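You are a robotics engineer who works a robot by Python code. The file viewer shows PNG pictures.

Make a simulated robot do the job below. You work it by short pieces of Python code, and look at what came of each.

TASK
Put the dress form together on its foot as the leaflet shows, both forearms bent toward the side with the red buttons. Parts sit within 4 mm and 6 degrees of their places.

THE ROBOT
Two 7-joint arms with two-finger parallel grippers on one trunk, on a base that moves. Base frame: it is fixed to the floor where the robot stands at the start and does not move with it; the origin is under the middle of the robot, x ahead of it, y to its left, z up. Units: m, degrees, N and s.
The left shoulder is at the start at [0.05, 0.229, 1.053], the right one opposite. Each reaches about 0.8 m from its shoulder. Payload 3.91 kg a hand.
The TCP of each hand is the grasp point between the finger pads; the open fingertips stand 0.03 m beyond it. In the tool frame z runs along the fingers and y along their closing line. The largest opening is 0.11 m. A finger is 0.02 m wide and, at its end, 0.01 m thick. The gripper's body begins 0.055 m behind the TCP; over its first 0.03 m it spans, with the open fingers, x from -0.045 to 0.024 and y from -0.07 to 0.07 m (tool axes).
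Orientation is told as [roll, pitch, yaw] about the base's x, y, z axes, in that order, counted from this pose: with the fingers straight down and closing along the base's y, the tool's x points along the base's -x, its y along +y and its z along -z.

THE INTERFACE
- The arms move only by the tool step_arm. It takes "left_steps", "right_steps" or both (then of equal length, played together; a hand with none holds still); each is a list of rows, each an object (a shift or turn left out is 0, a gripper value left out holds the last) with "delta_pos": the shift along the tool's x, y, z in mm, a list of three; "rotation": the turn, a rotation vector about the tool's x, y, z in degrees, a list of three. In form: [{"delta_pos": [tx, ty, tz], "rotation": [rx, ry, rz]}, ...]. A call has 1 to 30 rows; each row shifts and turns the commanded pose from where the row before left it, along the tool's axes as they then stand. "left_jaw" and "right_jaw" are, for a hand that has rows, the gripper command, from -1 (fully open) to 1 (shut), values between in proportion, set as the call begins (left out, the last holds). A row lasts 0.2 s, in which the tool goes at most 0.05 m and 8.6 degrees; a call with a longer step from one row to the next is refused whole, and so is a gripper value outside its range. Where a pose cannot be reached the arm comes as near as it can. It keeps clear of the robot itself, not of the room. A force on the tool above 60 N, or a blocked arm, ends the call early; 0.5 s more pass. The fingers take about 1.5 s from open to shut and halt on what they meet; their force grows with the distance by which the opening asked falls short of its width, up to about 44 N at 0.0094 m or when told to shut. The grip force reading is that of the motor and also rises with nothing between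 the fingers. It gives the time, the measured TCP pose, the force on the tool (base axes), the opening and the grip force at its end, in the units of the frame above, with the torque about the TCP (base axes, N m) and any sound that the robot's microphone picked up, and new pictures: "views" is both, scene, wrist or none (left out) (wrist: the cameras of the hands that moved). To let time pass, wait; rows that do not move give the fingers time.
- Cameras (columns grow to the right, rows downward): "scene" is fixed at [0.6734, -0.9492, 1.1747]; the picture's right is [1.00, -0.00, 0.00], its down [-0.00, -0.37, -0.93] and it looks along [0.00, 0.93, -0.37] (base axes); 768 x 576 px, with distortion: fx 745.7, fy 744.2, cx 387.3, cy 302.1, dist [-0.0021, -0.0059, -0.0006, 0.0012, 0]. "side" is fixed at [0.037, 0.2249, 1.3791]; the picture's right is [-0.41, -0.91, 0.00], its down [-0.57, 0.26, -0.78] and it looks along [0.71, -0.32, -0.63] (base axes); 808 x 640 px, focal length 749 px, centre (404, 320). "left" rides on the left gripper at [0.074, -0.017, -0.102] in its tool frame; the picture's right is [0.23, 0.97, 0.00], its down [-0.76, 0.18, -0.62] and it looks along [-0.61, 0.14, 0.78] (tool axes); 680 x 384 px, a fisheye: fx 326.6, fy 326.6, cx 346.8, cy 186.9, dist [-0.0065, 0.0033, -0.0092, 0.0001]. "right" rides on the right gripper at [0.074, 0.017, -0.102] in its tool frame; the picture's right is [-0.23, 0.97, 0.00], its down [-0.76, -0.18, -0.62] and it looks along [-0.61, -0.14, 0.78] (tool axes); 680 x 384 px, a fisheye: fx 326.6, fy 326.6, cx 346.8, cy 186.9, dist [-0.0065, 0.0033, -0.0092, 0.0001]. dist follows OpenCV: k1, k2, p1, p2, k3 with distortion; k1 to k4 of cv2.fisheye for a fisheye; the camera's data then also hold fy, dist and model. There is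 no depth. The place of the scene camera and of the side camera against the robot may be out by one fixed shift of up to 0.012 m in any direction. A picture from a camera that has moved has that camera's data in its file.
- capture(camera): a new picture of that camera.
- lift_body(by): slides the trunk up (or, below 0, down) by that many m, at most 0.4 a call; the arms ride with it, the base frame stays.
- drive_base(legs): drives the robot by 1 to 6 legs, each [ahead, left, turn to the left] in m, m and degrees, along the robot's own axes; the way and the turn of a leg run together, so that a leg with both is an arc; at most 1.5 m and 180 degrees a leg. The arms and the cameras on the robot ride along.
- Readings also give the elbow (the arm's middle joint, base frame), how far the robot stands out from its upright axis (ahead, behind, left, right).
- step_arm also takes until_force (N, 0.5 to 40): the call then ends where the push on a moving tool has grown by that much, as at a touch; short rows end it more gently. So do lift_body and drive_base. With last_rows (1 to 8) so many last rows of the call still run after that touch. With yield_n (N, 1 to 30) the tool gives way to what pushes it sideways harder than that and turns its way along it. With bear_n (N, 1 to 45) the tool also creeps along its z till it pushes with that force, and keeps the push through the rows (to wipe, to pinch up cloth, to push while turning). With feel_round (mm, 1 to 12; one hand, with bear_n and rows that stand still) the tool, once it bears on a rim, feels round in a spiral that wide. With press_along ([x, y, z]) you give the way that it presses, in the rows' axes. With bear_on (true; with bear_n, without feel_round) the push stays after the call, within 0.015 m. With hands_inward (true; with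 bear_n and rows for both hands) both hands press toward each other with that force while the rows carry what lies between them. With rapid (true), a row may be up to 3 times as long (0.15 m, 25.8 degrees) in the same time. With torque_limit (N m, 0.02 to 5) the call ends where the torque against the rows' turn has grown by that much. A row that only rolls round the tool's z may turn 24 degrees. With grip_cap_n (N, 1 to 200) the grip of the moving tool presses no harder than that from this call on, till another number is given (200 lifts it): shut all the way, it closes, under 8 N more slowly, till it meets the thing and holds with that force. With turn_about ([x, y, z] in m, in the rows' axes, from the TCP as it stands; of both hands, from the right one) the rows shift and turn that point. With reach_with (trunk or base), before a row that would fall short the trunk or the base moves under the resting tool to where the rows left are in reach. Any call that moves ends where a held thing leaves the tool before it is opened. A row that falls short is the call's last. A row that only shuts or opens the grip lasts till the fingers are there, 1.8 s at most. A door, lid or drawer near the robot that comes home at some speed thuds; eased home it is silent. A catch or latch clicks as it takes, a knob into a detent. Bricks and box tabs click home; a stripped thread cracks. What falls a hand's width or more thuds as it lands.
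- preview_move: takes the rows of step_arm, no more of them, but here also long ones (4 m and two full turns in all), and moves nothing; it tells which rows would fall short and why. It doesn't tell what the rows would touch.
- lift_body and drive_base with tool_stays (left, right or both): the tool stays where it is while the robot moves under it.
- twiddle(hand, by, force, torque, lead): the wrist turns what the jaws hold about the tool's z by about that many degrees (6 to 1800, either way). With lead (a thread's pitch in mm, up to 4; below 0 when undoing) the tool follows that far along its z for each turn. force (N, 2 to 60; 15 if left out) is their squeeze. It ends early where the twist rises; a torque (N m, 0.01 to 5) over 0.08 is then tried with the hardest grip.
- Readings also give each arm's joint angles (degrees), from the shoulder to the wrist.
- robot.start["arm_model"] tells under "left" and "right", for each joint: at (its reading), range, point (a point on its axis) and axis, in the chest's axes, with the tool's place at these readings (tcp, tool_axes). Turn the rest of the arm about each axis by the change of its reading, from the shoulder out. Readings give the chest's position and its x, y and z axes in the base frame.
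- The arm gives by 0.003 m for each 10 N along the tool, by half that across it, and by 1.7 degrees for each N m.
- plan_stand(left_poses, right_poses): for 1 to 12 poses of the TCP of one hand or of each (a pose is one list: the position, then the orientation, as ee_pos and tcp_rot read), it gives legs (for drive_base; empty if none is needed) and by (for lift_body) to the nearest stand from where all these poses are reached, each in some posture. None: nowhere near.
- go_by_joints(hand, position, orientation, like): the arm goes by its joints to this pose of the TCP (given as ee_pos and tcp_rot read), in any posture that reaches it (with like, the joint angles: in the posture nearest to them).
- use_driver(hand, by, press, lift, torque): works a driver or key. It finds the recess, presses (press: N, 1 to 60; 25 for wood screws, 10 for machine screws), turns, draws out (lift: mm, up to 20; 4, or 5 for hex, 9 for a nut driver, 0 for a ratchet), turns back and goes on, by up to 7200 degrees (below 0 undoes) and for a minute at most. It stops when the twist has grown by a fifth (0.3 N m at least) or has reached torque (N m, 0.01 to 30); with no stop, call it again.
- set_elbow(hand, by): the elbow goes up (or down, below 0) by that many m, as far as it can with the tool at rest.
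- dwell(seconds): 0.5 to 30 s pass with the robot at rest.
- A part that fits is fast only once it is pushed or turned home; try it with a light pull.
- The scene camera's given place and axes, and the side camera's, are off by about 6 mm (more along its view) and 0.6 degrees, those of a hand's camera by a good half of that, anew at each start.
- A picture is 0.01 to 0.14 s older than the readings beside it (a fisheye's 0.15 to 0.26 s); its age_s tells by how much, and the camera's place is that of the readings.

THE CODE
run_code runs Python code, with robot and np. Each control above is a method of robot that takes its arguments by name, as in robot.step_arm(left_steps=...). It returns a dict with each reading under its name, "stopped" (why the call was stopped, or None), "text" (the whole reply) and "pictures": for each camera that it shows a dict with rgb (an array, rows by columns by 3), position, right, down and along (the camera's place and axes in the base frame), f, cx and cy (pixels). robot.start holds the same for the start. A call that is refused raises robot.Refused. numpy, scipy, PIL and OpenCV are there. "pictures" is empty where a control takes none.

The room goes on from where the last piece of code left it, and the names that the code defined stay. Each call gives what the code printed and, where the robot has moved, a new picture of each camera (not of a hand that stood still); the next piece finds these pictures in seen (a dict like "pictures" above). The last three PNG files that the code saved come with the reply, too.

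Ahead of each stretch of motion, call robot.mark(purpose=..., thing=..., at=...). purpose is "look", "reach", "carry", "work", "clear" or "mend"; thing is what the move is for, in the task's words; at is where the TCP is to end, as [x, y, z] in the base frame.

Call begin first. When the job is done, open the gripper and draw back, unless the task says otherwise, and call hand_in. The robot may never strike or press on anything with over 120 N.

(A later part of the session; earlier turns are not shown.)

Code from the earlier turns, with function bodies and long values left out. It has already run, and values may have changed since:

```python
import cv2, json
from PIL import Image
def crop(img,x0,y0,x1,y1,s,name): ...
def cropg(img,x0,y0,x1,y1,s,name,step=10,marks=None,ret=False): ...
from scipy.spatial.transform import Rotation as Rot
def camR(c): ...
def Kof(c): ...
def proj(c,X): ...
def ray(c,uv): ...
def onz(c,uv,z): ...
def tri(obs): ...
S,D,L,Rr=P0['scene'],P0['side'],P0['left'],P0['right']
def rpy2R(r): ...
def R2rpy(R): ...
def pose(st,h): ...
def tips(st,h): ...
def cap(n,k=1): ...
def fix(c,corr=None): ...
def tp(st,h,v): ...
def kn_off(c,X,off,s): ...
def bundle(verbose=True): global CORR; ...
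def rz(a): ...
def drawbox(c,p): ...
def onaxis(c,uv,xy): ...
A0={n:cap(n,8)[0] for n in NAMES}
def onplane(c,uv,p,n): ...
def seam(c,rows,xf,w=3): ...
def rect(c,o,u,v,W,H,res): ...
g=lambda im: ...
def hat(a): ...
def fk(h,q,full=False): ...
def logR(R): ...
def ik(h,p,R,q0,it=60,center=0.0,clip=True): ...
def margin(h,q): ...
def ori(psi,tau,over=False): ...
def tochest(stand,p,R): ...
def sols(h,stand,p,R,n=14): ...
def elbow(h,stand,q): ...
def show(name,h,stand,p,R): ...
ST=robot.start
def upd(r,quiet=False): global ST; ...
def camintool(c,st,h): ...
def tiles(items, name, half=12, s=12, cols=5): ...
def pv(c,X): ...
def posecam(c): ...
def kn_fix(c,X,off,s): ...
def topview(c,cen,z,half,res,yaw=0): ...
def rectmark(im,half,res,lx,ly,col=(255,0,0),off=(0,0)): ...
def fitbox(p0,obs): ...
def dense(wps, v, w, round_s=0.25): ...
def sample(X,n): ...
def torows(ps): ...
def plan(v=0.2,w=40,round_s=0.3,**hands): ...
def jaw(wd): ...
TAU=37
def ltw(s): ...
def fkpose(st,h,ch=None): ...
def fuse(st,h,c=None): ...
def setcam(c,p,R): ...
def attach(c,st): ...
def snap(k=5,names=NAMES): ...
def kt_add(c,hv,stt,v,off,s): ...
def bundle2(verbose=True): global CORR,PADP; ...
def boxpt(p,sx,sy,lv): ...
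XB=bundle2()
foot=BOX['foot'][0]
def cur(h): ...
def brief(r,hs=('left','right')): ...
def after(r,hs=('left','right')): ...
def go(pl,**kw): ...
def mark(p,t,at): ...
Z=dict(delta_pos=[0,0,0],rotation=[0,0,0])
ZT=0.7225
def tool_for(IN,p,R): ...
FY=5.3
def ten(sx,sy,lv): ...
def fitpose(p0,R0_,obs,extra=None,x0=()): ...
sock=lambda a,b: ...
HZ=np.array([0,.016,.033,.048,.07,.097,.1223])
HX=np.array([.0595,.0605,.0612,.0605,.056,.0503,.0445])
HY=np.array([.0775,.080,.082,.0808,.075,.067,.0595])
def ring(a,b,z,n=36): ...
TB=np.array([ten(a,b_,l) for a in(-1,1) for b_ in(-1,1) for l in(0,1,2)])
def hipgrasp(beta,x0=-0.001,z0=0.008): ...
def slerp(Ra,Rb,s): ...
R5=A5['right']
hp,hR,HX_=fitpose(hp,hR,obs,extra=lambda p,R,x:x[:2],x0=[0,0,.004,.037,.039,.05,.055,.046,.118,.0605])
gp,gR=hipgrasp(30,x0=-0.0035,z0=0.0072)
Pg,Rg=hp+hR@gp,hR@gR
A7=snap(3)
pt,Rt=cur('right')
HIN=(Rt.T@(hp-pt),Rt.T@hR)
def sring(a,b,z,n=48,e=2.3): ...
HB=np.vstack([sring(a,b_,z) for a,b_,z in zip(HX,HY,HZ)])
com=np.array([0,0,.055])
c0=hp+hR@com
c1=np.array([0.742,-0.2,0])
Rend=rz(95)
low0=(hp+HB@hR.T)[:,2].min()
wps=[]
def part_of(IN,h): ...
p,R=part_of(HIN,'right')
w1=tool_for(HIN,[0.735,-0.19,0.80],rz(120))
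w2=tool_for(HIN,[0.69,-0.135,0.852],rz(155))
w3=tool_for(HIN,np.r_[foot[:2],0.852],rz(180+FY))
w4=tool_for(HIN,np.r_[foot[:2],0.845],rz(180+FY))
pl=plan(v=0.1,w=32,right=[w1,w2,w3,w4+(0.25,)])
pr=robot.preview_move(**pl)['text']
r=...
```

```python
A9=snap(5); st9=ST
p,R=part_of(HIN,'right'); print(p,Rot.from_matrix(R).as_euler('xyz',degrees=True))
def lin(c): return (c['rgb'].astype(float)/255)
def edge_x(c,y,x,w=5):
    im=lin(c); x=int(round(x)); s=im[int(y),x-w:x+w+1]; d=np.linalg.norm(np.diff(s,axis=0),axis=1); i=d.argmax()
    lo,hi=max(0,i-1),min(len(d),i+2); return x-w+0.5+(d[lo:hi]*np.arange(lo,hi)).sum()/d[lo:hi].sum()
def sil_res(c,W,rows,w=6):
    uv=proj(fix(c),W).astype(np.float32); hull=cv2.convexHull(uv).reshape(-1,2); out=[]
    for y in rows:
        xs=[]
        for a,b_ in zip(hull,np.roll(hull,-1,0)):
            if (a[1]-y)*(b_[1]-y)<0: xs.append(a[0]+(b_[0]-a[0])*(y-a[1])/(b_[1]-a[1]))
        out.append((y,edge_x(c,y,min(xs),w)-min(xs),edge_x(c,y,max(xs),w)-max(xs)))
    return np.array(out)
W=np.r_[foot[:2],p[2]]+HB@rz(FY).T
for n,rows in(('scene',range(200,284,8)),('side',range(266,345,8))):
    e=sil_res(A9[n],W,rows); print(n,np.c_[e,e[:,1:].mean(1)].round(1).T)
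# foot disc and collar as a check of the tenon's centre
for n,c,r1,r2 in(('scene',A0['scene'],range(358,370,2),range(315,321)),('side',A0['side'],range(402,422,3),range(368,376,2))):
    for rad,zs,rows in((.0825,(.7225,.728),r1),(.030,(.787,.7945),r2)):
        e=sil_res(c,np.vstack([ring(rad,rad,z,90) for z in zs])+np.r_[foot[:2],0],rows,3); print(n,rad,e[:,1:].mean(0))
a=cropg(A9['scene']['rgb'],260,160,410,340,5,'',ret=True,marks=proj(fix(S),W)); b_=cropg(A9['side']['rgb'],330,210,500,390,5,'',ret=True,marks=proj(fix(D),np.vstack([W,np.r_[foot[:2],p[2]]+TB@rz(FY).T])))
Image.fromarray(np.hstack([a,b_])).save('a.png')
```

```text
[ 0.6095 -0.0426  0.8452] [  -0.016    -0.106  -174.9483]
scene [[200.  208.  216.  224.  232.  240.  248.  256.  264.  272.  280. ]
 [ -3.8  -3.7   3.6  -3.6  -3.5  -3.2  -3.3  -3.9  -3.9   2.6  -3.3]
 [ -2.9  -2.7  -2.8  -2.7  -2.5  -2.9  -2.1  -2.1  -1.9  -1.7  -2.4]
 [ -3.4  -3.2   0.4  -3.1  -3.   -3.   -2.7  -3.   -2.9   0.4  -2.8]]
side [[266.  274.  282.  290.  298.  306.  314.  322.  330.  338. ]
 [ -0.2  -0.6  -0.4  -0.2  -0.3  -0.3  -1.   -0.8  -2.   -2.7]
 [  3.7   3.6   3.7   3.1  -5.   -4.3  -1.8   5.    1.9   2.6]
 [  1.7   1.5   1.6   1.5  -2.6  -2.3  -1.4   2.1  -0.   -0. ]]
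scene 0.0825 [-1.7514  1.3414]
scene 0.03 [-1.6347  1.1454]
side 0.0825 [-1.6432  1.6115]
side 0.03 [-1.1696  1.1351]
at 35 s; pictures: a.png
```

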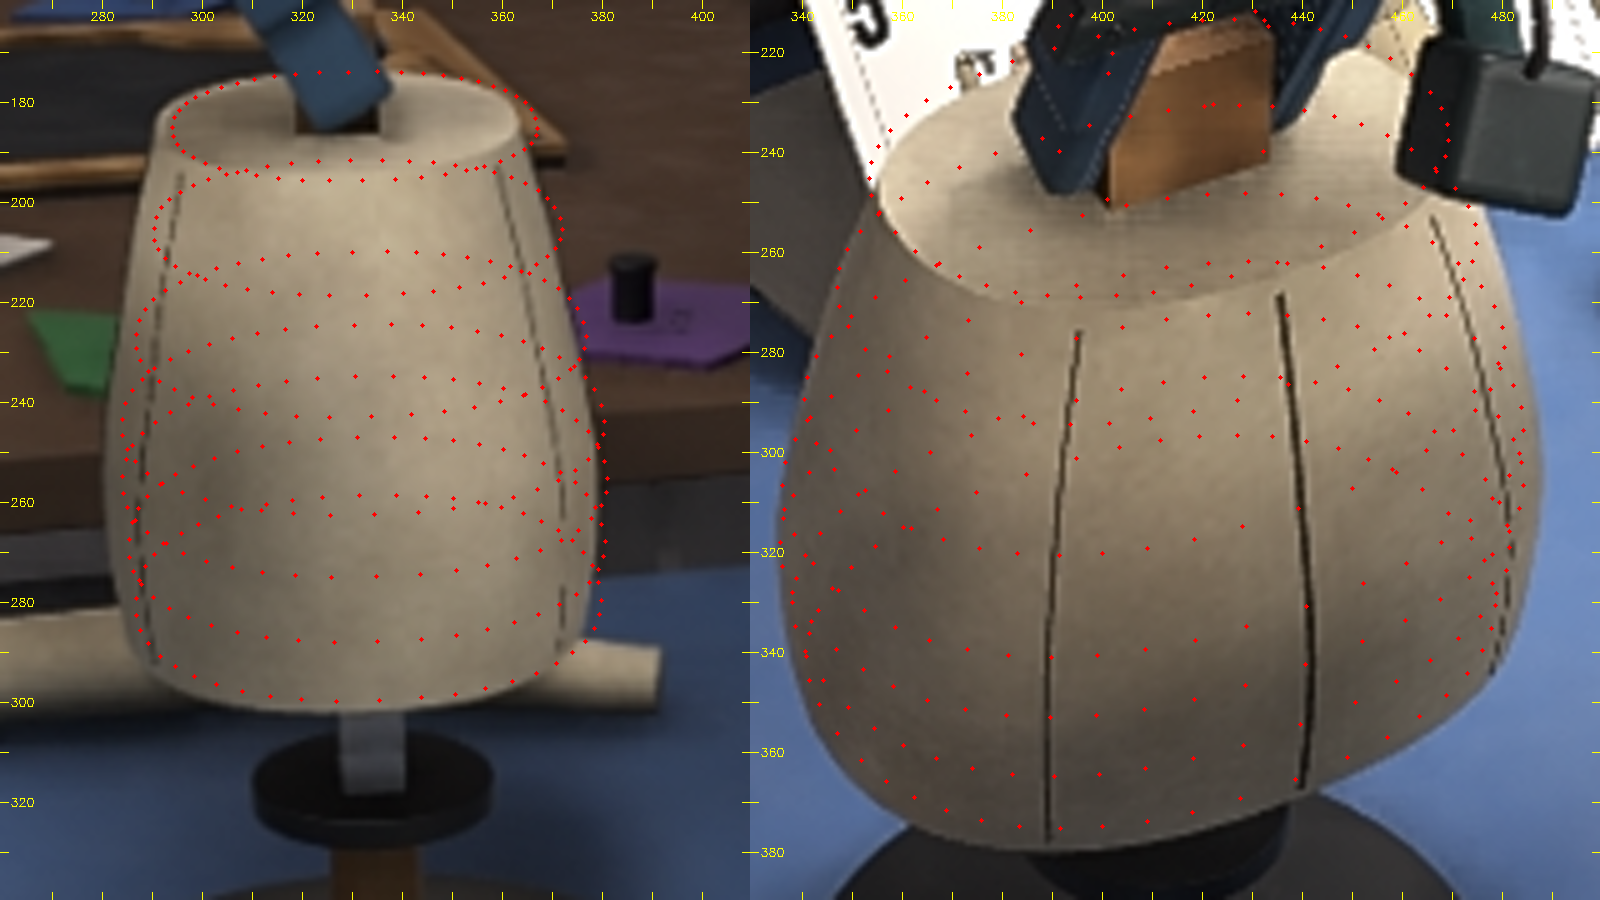

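```python
pt,Rt=cur('right'); d=np.array([0.0033,-0.0007,0])
Rn=rz(0.25)@Rt
pl=plan(v=0.025,round_s=0.15,right=[(pt+d+[0,0,-0.006],Rn),(pt+d+[0,0,-0.053],Rn)])
mark('carry','hips of the dress form',pt+d+[0,0,-0.051])
r=go(pl,until_force=7)
print(part_of(HIN,'right')[0])
```

```text
right 13 rows, max 4.7 0.2
t 36.6 stopped stopped in row 6 (right hand): the force on the tool changed by as much as was asked; the commanded pose now lies on the row's line, as far along as the tool got chest [0.1904, -0.1337, 1.0528]
  right [ 0.6016 -0.046   0.9877] [ -0.4 -30.3   5.4] F [0.2, -0.8, -2.6] T [0.0, 0.05, 0.01] w 0.0358 44.0 q [119.2, 16.8, -99.1, 113.0, -93.8, 86.6, -75.4]
  > stopped in row 6 (right hand): the force on the tool changed by as much as was asked; the commanded pose now lies on the row's line, as far along as the tool got
[ 0.6142 -0.0459  0.8318]
at 37 s; pictures: scene, right, side
```

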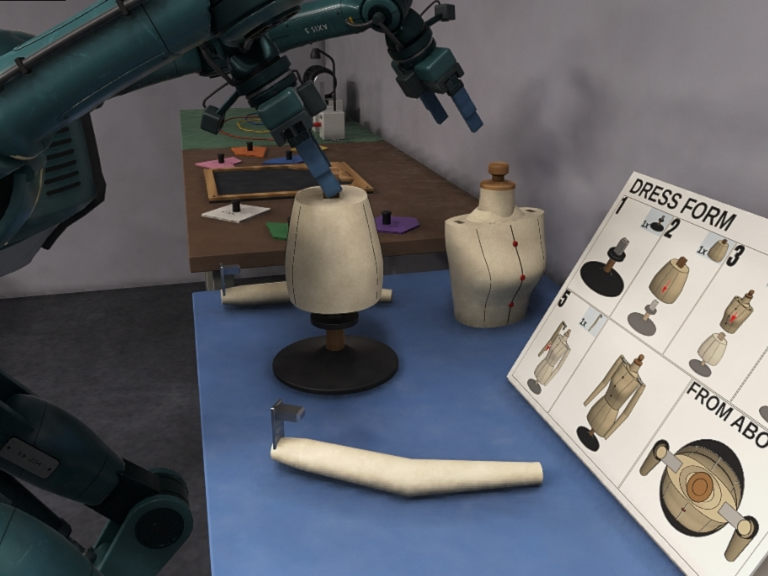

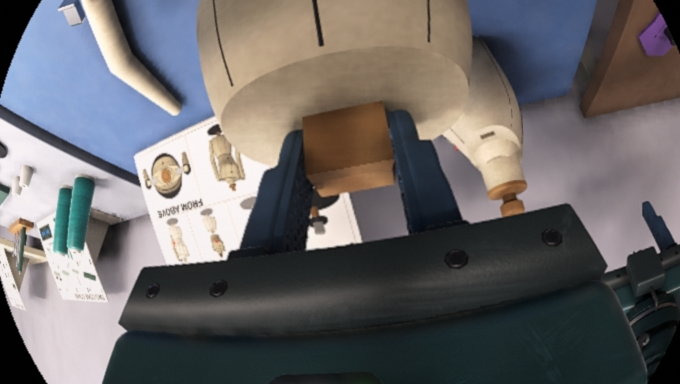

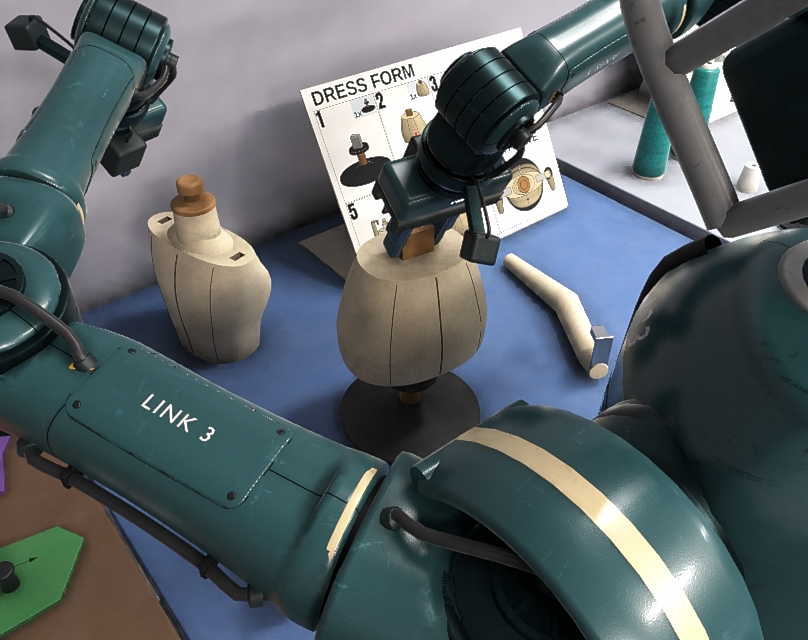

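```python
A10=snap(5); st10=ST
p,R=part_of(HIN,'right'); print(p,Rot.from_matrix(R).as_euler('xyz',degrees=True))
W=np.r_[foot[:2],p[2]]+HB@rz(FY).T
for n,rows in(('scene',range(210,294,8)),('side',range(270,355,8))):
    e=sil_res(A10[n],W,rows); print(n,np.c_[e,e[:,1:].mean(1)].round(1).T)
a=cropg(A10['scene']['rgb'],260,170,410,350,5,'',ret=True,marks=proj(fix(S),W)); b_=cropg(A10['side']['rgb'],330,220,500,400,5,'',ret=True,marks=proj(fix(D),np.vstack([W,np.r_[foot[:2],p[2]]+TB@rz(FY).T])))
Image.fromarray(np.hstack([a,b_])).save('a.png')
print(pose(st9,'right')[0],pose(st10,'right')[0],fkpose(st9,'right')[0],fkpose(st10,'right')[0])
```

```text
[ 0.6142 -0.0459  0.8318] [   0.1106    0.3308 -174.5339]
scene [[210.  218.  226.  234.  242.  250.  258.  266.  274.  282.  290. ]
 [ -0.2  -0.3  -0.6  -0.3   0.1   0.5   0.4   0.1  -0.1   5.4   5.4]
 [  0.4   1.   -5.8   1.    1.2   1.1   1.2   1.6   2.   -3.2   1.6]
 [  0.1   0.3  -3.2   0.3   0.7   0.8   0.8   0.8   0.9   1.1   3.5]]
side [[270.  278.  286.  294.  302.  310.  318.  326.  334.  342.  350. ]
 [  0.2  -4.4  -0.9   0.2  -0.4  -0.2  -0.   -0.5  -0.3  -1.2  -1.3]
 [ -5.4  -5.6  -5.5  -5.4  -5.4  -4.2  -3.    4.    0.5   1.6   3.1]
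 [ -2.6  -5.   -3.2  -2.6  -2.9  -2.2  -1.5   1.7   0.1   0.2   0.9]]
[ 0.5981 -0.0427  1.0018] [ 0.602  -0.0461  0.9878] [ 0.5978 -0.0429  1.0012] [ 0.6016 -0.0453  0.9877]
at 37 s; pictures: a.png
```

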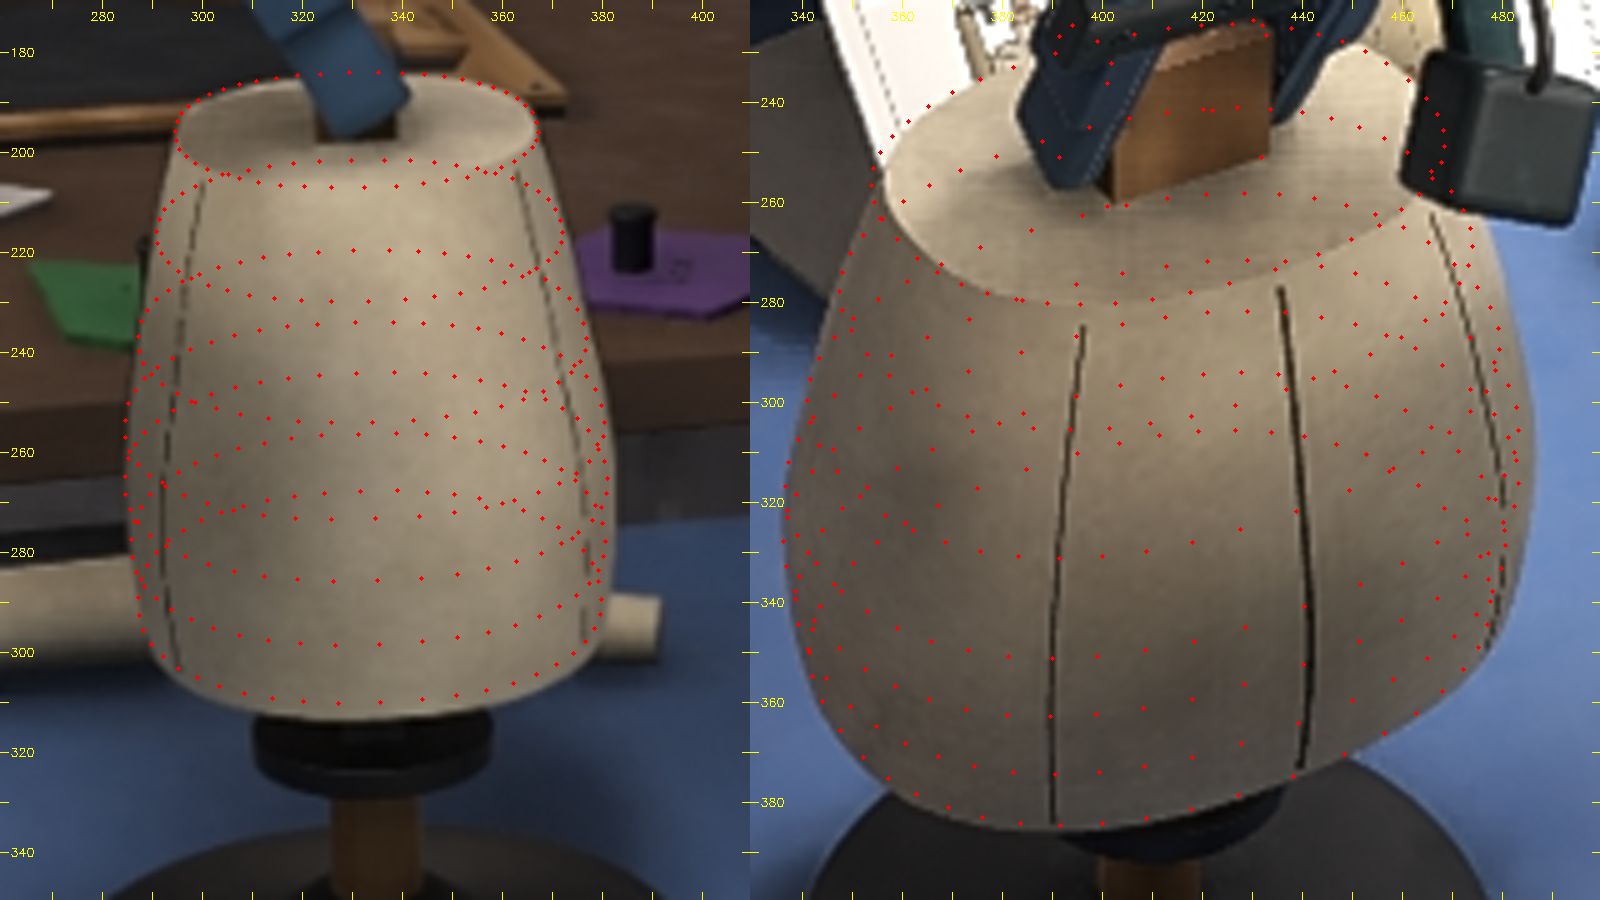

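```python
def rel(h,steps):
    # steps: list of (base shift in m, rows)
    R=cur(h)[1]; rows=[]
    for d,n in steps: rows+=[dict(delta_pos=[float(x) for x in 1000*R.T@np.array(d)/n],rotation=[0,0,0])]*n
    return {h+'_steps':rows}
r=go(rel('right',[([-0.0015,0.002,0.0003],2),([0,0,-0.006],3),([0,0,-0.033],7)]),until_force=8)
print(part_of(HIN,'right')[0])
```

```text
t 39.7 stopped stopped in row 12 (right hand): the force on the tool changed by as much as was asked; the commanded pose now lies on the row's line, as far along as the tool got chest [0.1903, -0.1337, 1.0527]
  right [ 0.5999 -0.0424  0.9527] [ -0.4 -30.3   5.5] F [-0.3, 0.0, -2.5] T [0.01, 0.0, -0.01] w 0.0357 44.2 q [115.9, 15.4, -102.0, 114.5, -98.2, 84.7, -71.8]
  > stopped in row 12 (right hand): the force on the tool changed by as much as was asked; the commanded pose now lies on the row's line, as far along as the tool got
[ 0.6125 -0.0425  0.7967]
at 40 s; pictures: scene, right, side
```

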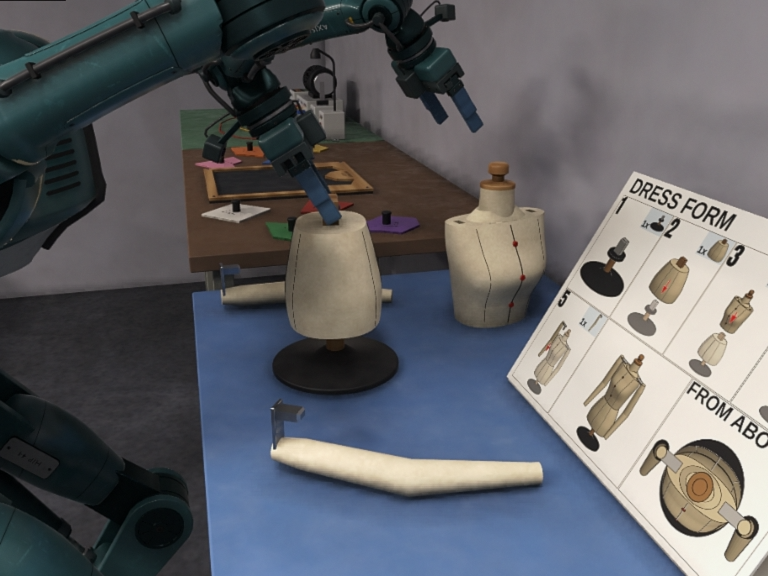

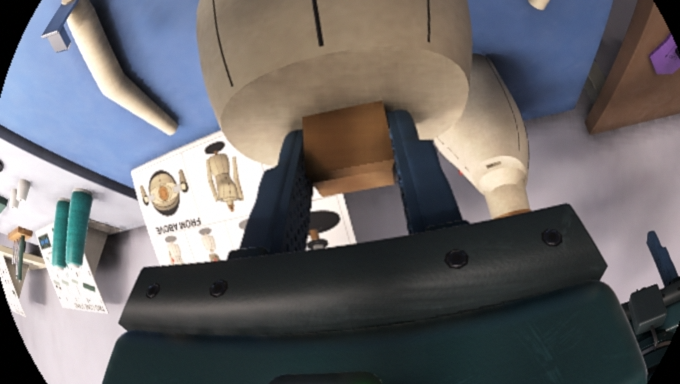

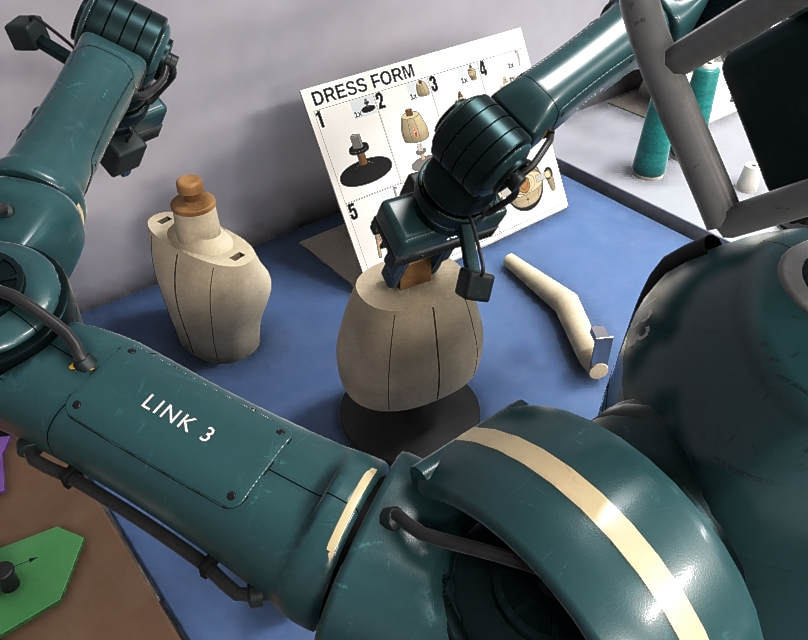

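```python
A11=snap(4,['scene','side','right']); st11=ST
mark('clear','hips of the dress form',cur('right')[0])
r=go(dict(right_steps=[Z]),right_jaw=jaw(0.062))
A12=snap(5); st12=ST; R12=A12['right']
cropg(g(R12['rgb']),220,20,460,220,6,'a.png',marks=proj(fix(R12),np.r_[foot[:2],0.7965]+TB@rz(180+FY).T))
stand=(0.1903,-0.1337,1.053,14.72)
dA=rz(-18.4)@[1,0,0]; shA=np.array([0.5643,-0.280,0.742])
show('reloc under','right',stand,shA+0.09*dA+[0,0,.015],ori(-18.4,0))
show('reloc over','right',stand,shA+0.09*dA+[0,0,.015],ori(-18.4,0,True))
for psi,sh in((-18,(0.51,-0.33)),(15,(0.53,-0.38)),(35,(0.55,-0.46)),(55,(0.55,-0.50))):
    for z in(1.053,1.2):
        show('pick %d'%psi,'right',stand[:2]+(z,14.72),np.r_[sh,0.742]+rz(psi)@[.02,0,0],ori(psi,80))
show('A place','right',stand,(.622,-.155,1.09),ori(-84.6,10,True))
show('A place','right',stand[:2]+(1.2,14.72),(.622,-.155,1.09),ori(-84.6,10,True))
```

```text
t 40.5 stopped None chest [0.1902, -0.1337, 1.0529]
  right [ 0.6    -0.0424  0.9528] [ -0.4 -30.3   5.6] F [0.4, 0.1, 0.1] T [0.01, -0.02, -0.02] w 0.0617 0.1 q [115.9, 15.4, -102.0, 114.5, -98.2, 84.7, -71.9]
  > left_mean force: [0.07, 0.03, 0.27]
  > right_mean force: [0.19, -0.12, -0.61]
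reloc under right (0.1903, -0.1337, 1.053, 14.72)
     [  73.   64.  -89.  113. -103.   79.  -97.] m 31 elb [ 0.51 -0.57  1.01]
     [ 70.  64. -87. 113.  76. -80.  83.] m 31 elb [ 0.51 -0.57  1.  ]
reloc over right (0.1903, -0.1337, 1.053, 14.72)
     [  75.   64.  -93.  113. -102.   78.   84.] m 31 elb [ 0.51 -0.57  1.01]
     [ 65.  64. -80. 113.  75. -83. -98.] m 31 elb [ 0.5  -0.57  0.99]
     [-59. 134.  26. 113.  98. -46. -95.] m 7 elb [ 0.54 -0.5   1.15]
pick -18 right (0.1903, -0.1337, 1.053, 14.72)
     [-32.  37. -38. 131. -76. -82.  95.] m 13 elb [ 0.22 -0.55  0.83]
     [-41.  24. -25. 131.  98.  66. -88.] m 13 elb [ 0.16 -0.5   0.83]
pick -18 right (0.1903, -0.1337, 1.2, 14.72)
     [-34.  15. -24.  97.  83.  60. -62.] m 32 elb [ 0.17 -0.45  0.94]
     [-18.  33. -52.  97. -77. -84. 120.] m 31 elb [ 0.27 -0.51  0.94]
pick 15 right (0.1903, -0.1337, 1.053, 14.72)
     [-19.  80. -59. 129. -77. -72. 130.] m 15 elb [ 0.36 -0.64  0.98]
     [ 13.  82. -94. 129. 105.  77. -49.] m 15 elb [ 0.39 -0.63  0.99]
     [-55.  11.  16. 129. -37.   6.  56.] m 11 elb [ 0.08 -0.47  0.86]
     [-56.  14.  14. 129.  -1.   5.  21.] m 10 elb [ 0.09 -0.48  0.87]
pick 15 right (0.1903, -0.1337, 1.2, 14.72)
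     [ -6.  59. -73.  96.  94.  70. -38.] m 45 elb [ 0.35 -0.59  1.02]
     [-34.  45. -30.  96.  72.  47. -35.] m 32 elb [ 0.24 -0.57  1.  ]
     [ 10.  60. -95.  96. -79. -78. 143.] m 29 elb [ 0.39 -0.58  1.03]
     [-40.   3.  15.  96. -26.  27.  33.] m 26 elb [ 0.12 -0.41  0.95]
pick 35 right (0.1903, -0.1337, 1.053, 14.72)
     [ 19.  95. -96. 113.  76.  63. -14.] m 31 elb [ 0.37 -0.64  1.06]
     [-37.   6.  45. 113. 108. -58. -85.] m 29 elb [ 0.14 -0.43  0.8 ]
     [-50.  21.  34. 113. -50.  40.  81.] m 16 elb [ 0.13 -0.52  0.86]
     [  21.   95.  -98.  113. -104.  -63.  166.] m 6 elb [ 0.37 -0.64  1.06]
pick 35 right (0.1903, -0.1337, 1.2, 14.72)
     [-10.  67. -65.  81.  64.  62.  -7.] m 53 elb [ 0.35 -0.62  1.06]
     [-38.  32.   8.  81. -15.  44.  40.] m 28 elb [ 0.2  -0.54  0.98]
     [  17.   68. -102.   81. -103.  -72.  169.] m 3 elb [ 0.4  -0.61  1.07]
pick 55 right (0.1903, -0.1337, 1.053, 14.72)
     [  27.   96. -100.   97.   46.   67.   11.] m 47 elb [ 0.37 -0.64  1.06]
     [-15.  97. -63.  97.  51.  70.   7.] m 45 elb [ 0.39 -0.64  1.07]
     [-33.  20.  48.  97. 117. -80. -91.] m 33 elb [ 0.19 -0.5   0.81]
     [-43.  30.  40.  97. -49.  69.  81.] m 23 elb [ 0.18 -0.55  0.85]
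pick 55 right (0.1903, -0.1337, 1.2, 14.72)
     [-10.  66. -58.  63.  32.  70.  17.] m 45 elb [ 0.35 -0.61  1.06]
     [-27.  33.  18.  63. -42.  74.  55.] m 39 elb [ 0.24 -0.54  0.96]
     [ -22.   23.   33.   63.  119.  -82. -118.] m 33 elb [ 0.24 -0.49  0.93]
     [  -4.   67.  -67.   63. -144.  -72. -165.] m 7 elb [ 0.36 -0.61  1.06]
A place right (0.1903, -0.1337, 1.053, 14.72)
     [ 143.   23. -120.   93.  -47.   95.  154.] m 18 elb [ 0.5  -0.4   1.28]
     [ 136.   26. -110.   93.  127. -101.  -21.] m 14 elb [ 0.52 -0.41  1.26]
A place right (0.1903, -0.1337, 1.2, 14.72)
     [ 116.   31. -107.  106.  109.  -91.  -10.] m 24 elb [ 0.57 -0.42  1.32]
     [ 131.   24. -125.  106.  -60.   77.  164.] m 8 elb [ 0.54 -0.39  1.38]
at 41 s; pictures: scene, right, side, a.png
```

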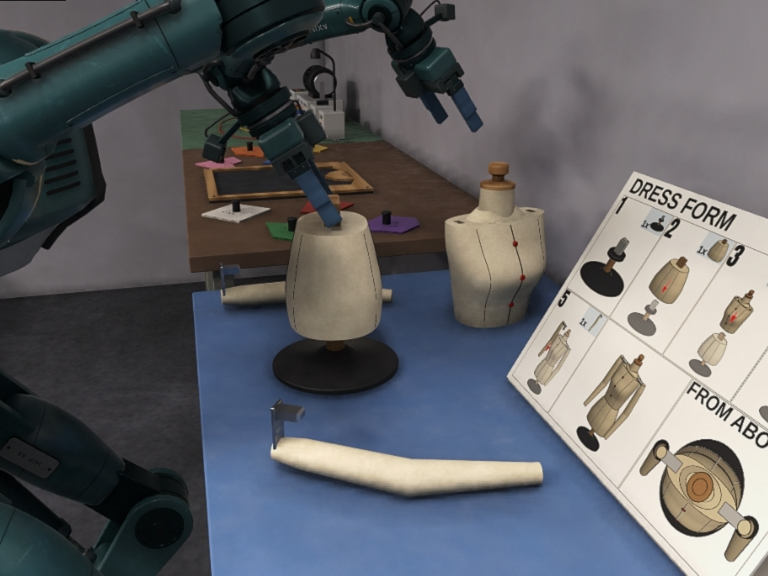

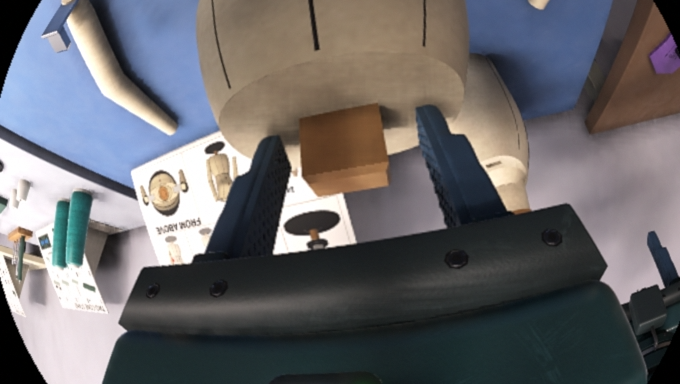

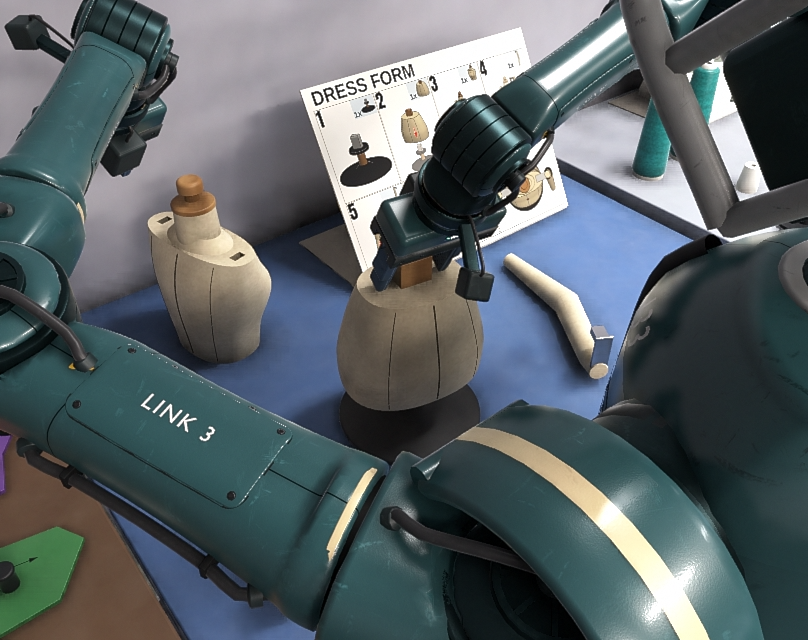

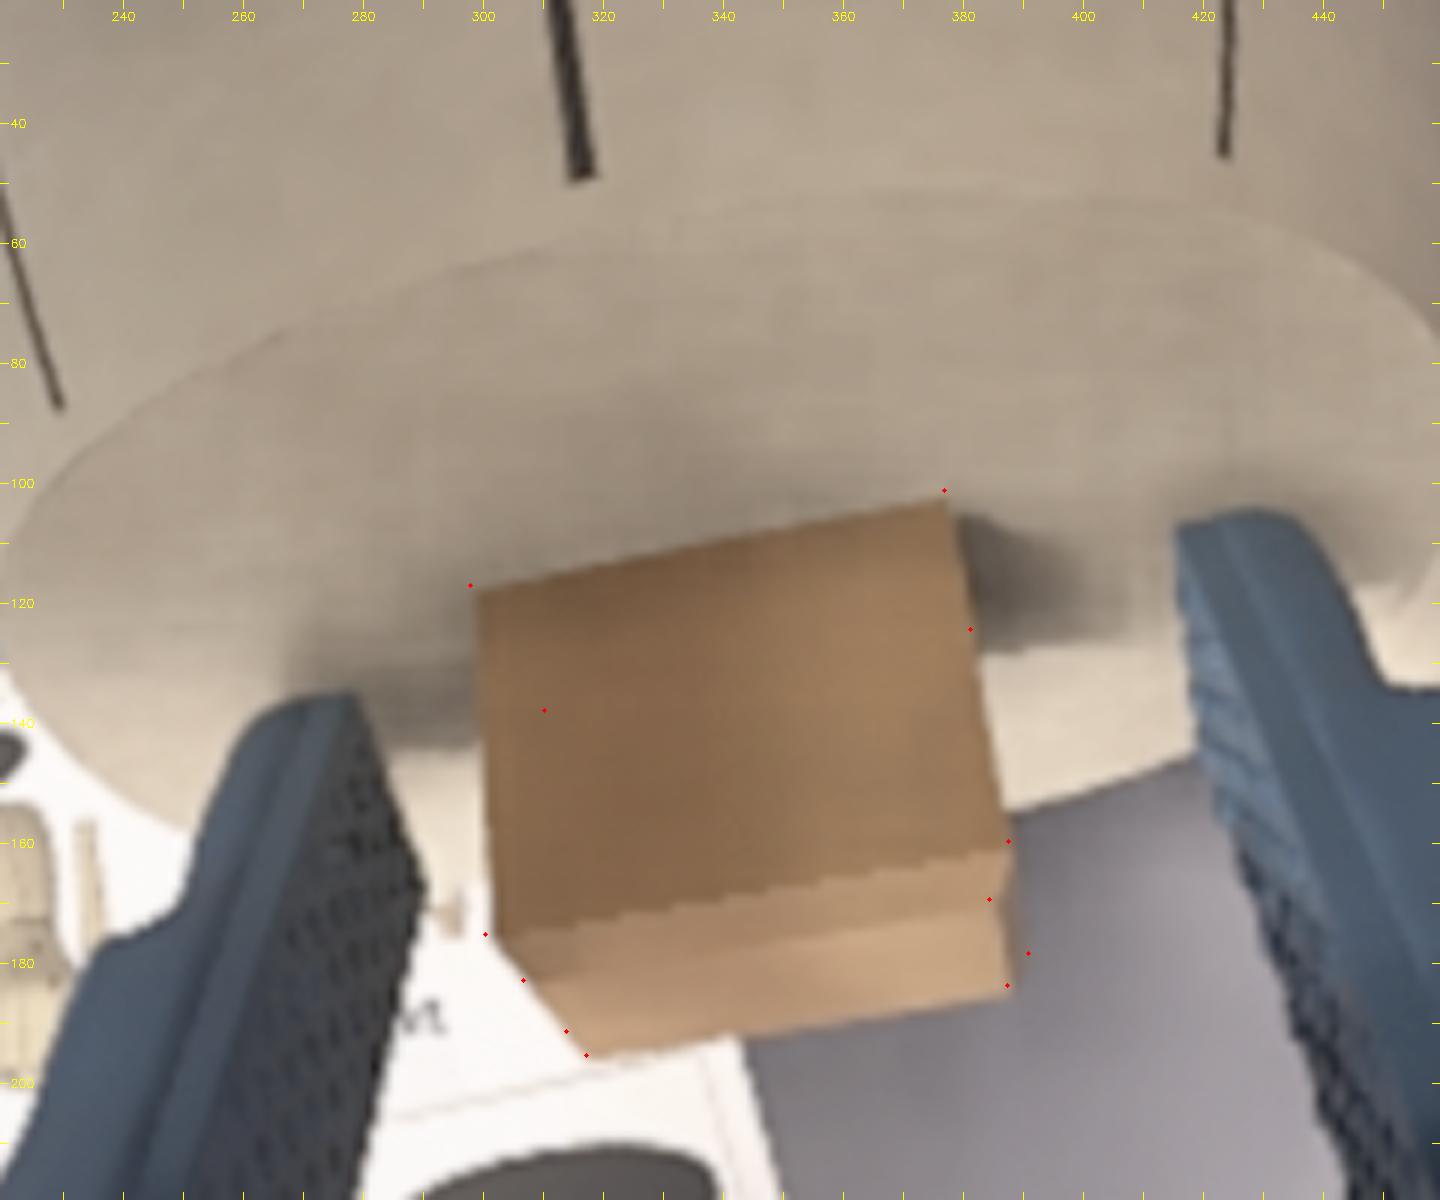

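```python
a,b=XB['slot_near'],XB['slot_far']; CH=(a+b)/2; CHyaw=np.degrees(np.arctan2(*(b-a)[1::-1])); print(CH,CHyaw)
Rc=ori(CHyaw,TAU,True); pc=np.r_[CH[:2],0.912]-0.015*Rc[:,2]; pcpre=pc-0.085*Rc[:,2]
p0,Rc0=cur('right'); pA=np.r_[(shA+0.10*dA)[:2],0.755]
q1=p0-0.06*Rc0[:,2]; q3=pA+[0,0,0.07]
wr=[(q1,ori(-10,27)),(np.array([0.60,-0.16,1.0]),ori(-70,15)),(np.array([0.645,-0.28,0.92]),ori(-140,5)),(q3,ori(-198.4,0))]
wr=[(p0-0.035*Rc0[:,2],Rc0,0.5)]+wr
pl_=cur('left')
pl=plan(v=0.2,w=41,round_s=0.2,right=wr,left=[(pcpre+[0,0.02,0.02],Rc),(pcpre,Rc)])
pr=robot.preview_move(**pl)['text']; print(pr)
if 'every row' in pr:
    mark('mend','loose arm pushed aside by the fallen hips',pA)
    r=go(pl)
```

```text
[0.8445 0.1329 0.8792] 28.56877665695259
right 29 rows, max 17.9 8.2
left 29 rows, max 7.6 0.0
every row is in reach
t 46.7 stopped None chest [0.1902, -0.1338, 1.0522]
  right [ 0.6594 -0.3128  0.8232] [ -0.2  -0.5 161.6] F [0.4, 0.3, -0.7] T [0.0, -0.02, 0.02] w 0.0617 0.1 q [112.4, 61.6, -124.9, 113.9, -85.7, 72.1, 81.4]
  left [0.7919 0.1039 0.9922] [  -0.3   37.  -151.8] F [0.6, -0.4, 0.7] T [-0.01, 0.01, -0.02] w 0.0851 0.1 q [100.1, 14.4, -88.9, 70.2, -116.7, 83.8, 69.8]
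at 47 s; pictures: scene, right, left, side
```

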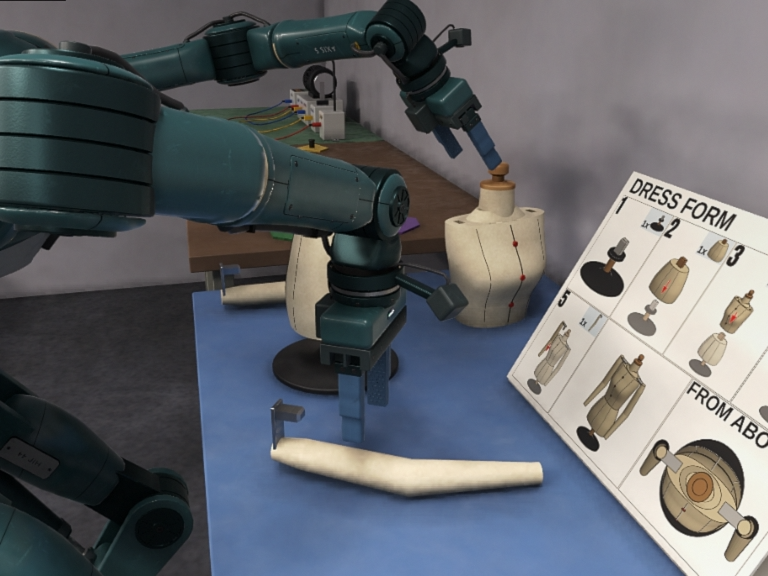

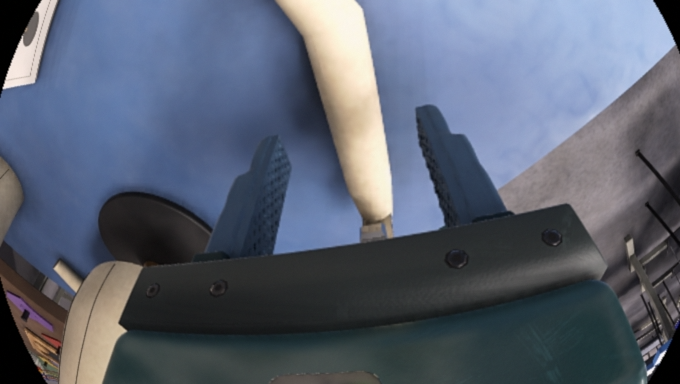

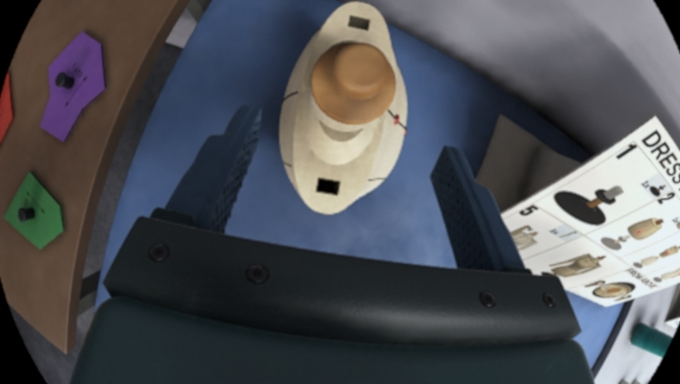

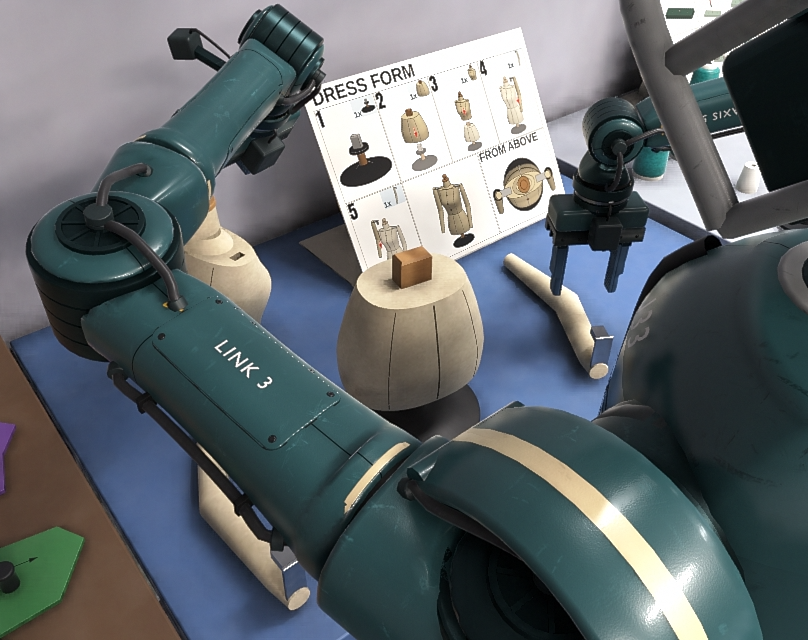

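```python
A13=snap(6); st13=ST; L13,R13=A13['left'],A13['right']
Qc=rz(CHyaw)
def slotpts(c,Q,half=.066,a=.010,b=.0155): return np.array([c+Q@[s*half+i*a/2,j*b/2,0] for s in(-1,1) for i in(-1,1) for j in(-1,1)])
W=np.vstack([slotpts(CH,Qc),ring(.0258,.0258,.927)+np.r_[CH[:2],0],ring(.0148,.0148,.955,18)+np.r_[CH[:2],0]])
cropg(L13['rgb'],270,0,420,220,6,'a.png',marks=proj(fix(L13),W))
def darkcent(c,uv,w=16):
    x0,y0=int(uv[0])-w,max(0,int(uv[1])-w); im=c['rgb'][y0:y0+2*w,x0:x0+2*w].astype(float).mean(2); up=cv2.resize(im,None,fx=8,fy=8,interpolation=cv2.INTER_CUBIC)
    bg=np.percentile(im,75); m=(up<0.72*bg).astype(np.uint8); n,lab=cv2.connectedComponents(m); l=lab[int((uv[1]-y0+.5)*8),int((uv[0]-x0+.5)*8)]
    yy,xx=np.nonzero(lab==l); return np.c_[(xx+.5)/8-.5+x0,(yy+.5)/8-.5+y0]
out=[]
for k in('slot_near','slot_far'):
    P_=darkcent(L13,pv(L13,XB[k])); uv=P_.mean(0); X=onz(fix(L13),uv,CH[2]); out.append(X)
    hull=cv2.convexHull(P_.astype(np.float32)).reshape(-1,2); Xh=np.array([onz(fix(L13),u_,CH[2])[:2] for u_ in hull])*1000
    print(k,uv,X,XB[k],cv2.minAreaRect(Xh.astype(np.float32))[1:])
a,b=out; print((a+b)/2,np.linalg.norm(a-b),np.degrees(np.arctan2(*(b-a)[1::-1])))
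ims=[]
for c in(R13,A12['scene'],A12['side'],R5):
    im=topview(c,shA+0.1*dA,0.738,0.12,0.0003,-18.4)[:,240:560].copy(); cv2.line(im,(160,0),(160,800),(255,0,0),1); cv2.circle(im,(160,400),3,(255,0,0)); ims.append(im)
Image.fromarray(np.hstack(ims)).save('b.png')
tiles([(A13['side'],'hip',pv(D,[.6124,-.0439,.935]),proj(fix(D),np.r_[foot[:2],0.7965]+TB@rz(FY).T))],'c.png',half=30,s=12)
```

```text
slot_near [327.6148 185.9714] [0.7864 0.1007 0.8792] [0.7865 0.1013 0.8794] ((11.109450340270996, 16.998247146606445), 28.59400177001953)
slot_far [358.7027  22.7006] [0.9017 0.1632 0.8792] [0.9024 0.1645 0.879 ] ((10.921778678894043, 16.777393341064453), 29.074087142944336)
[0.8441 0.132  0.8792] 0.13112882922351513 28.451602593906205
at 47 s; pictures: a.png, b.png, c.png
```

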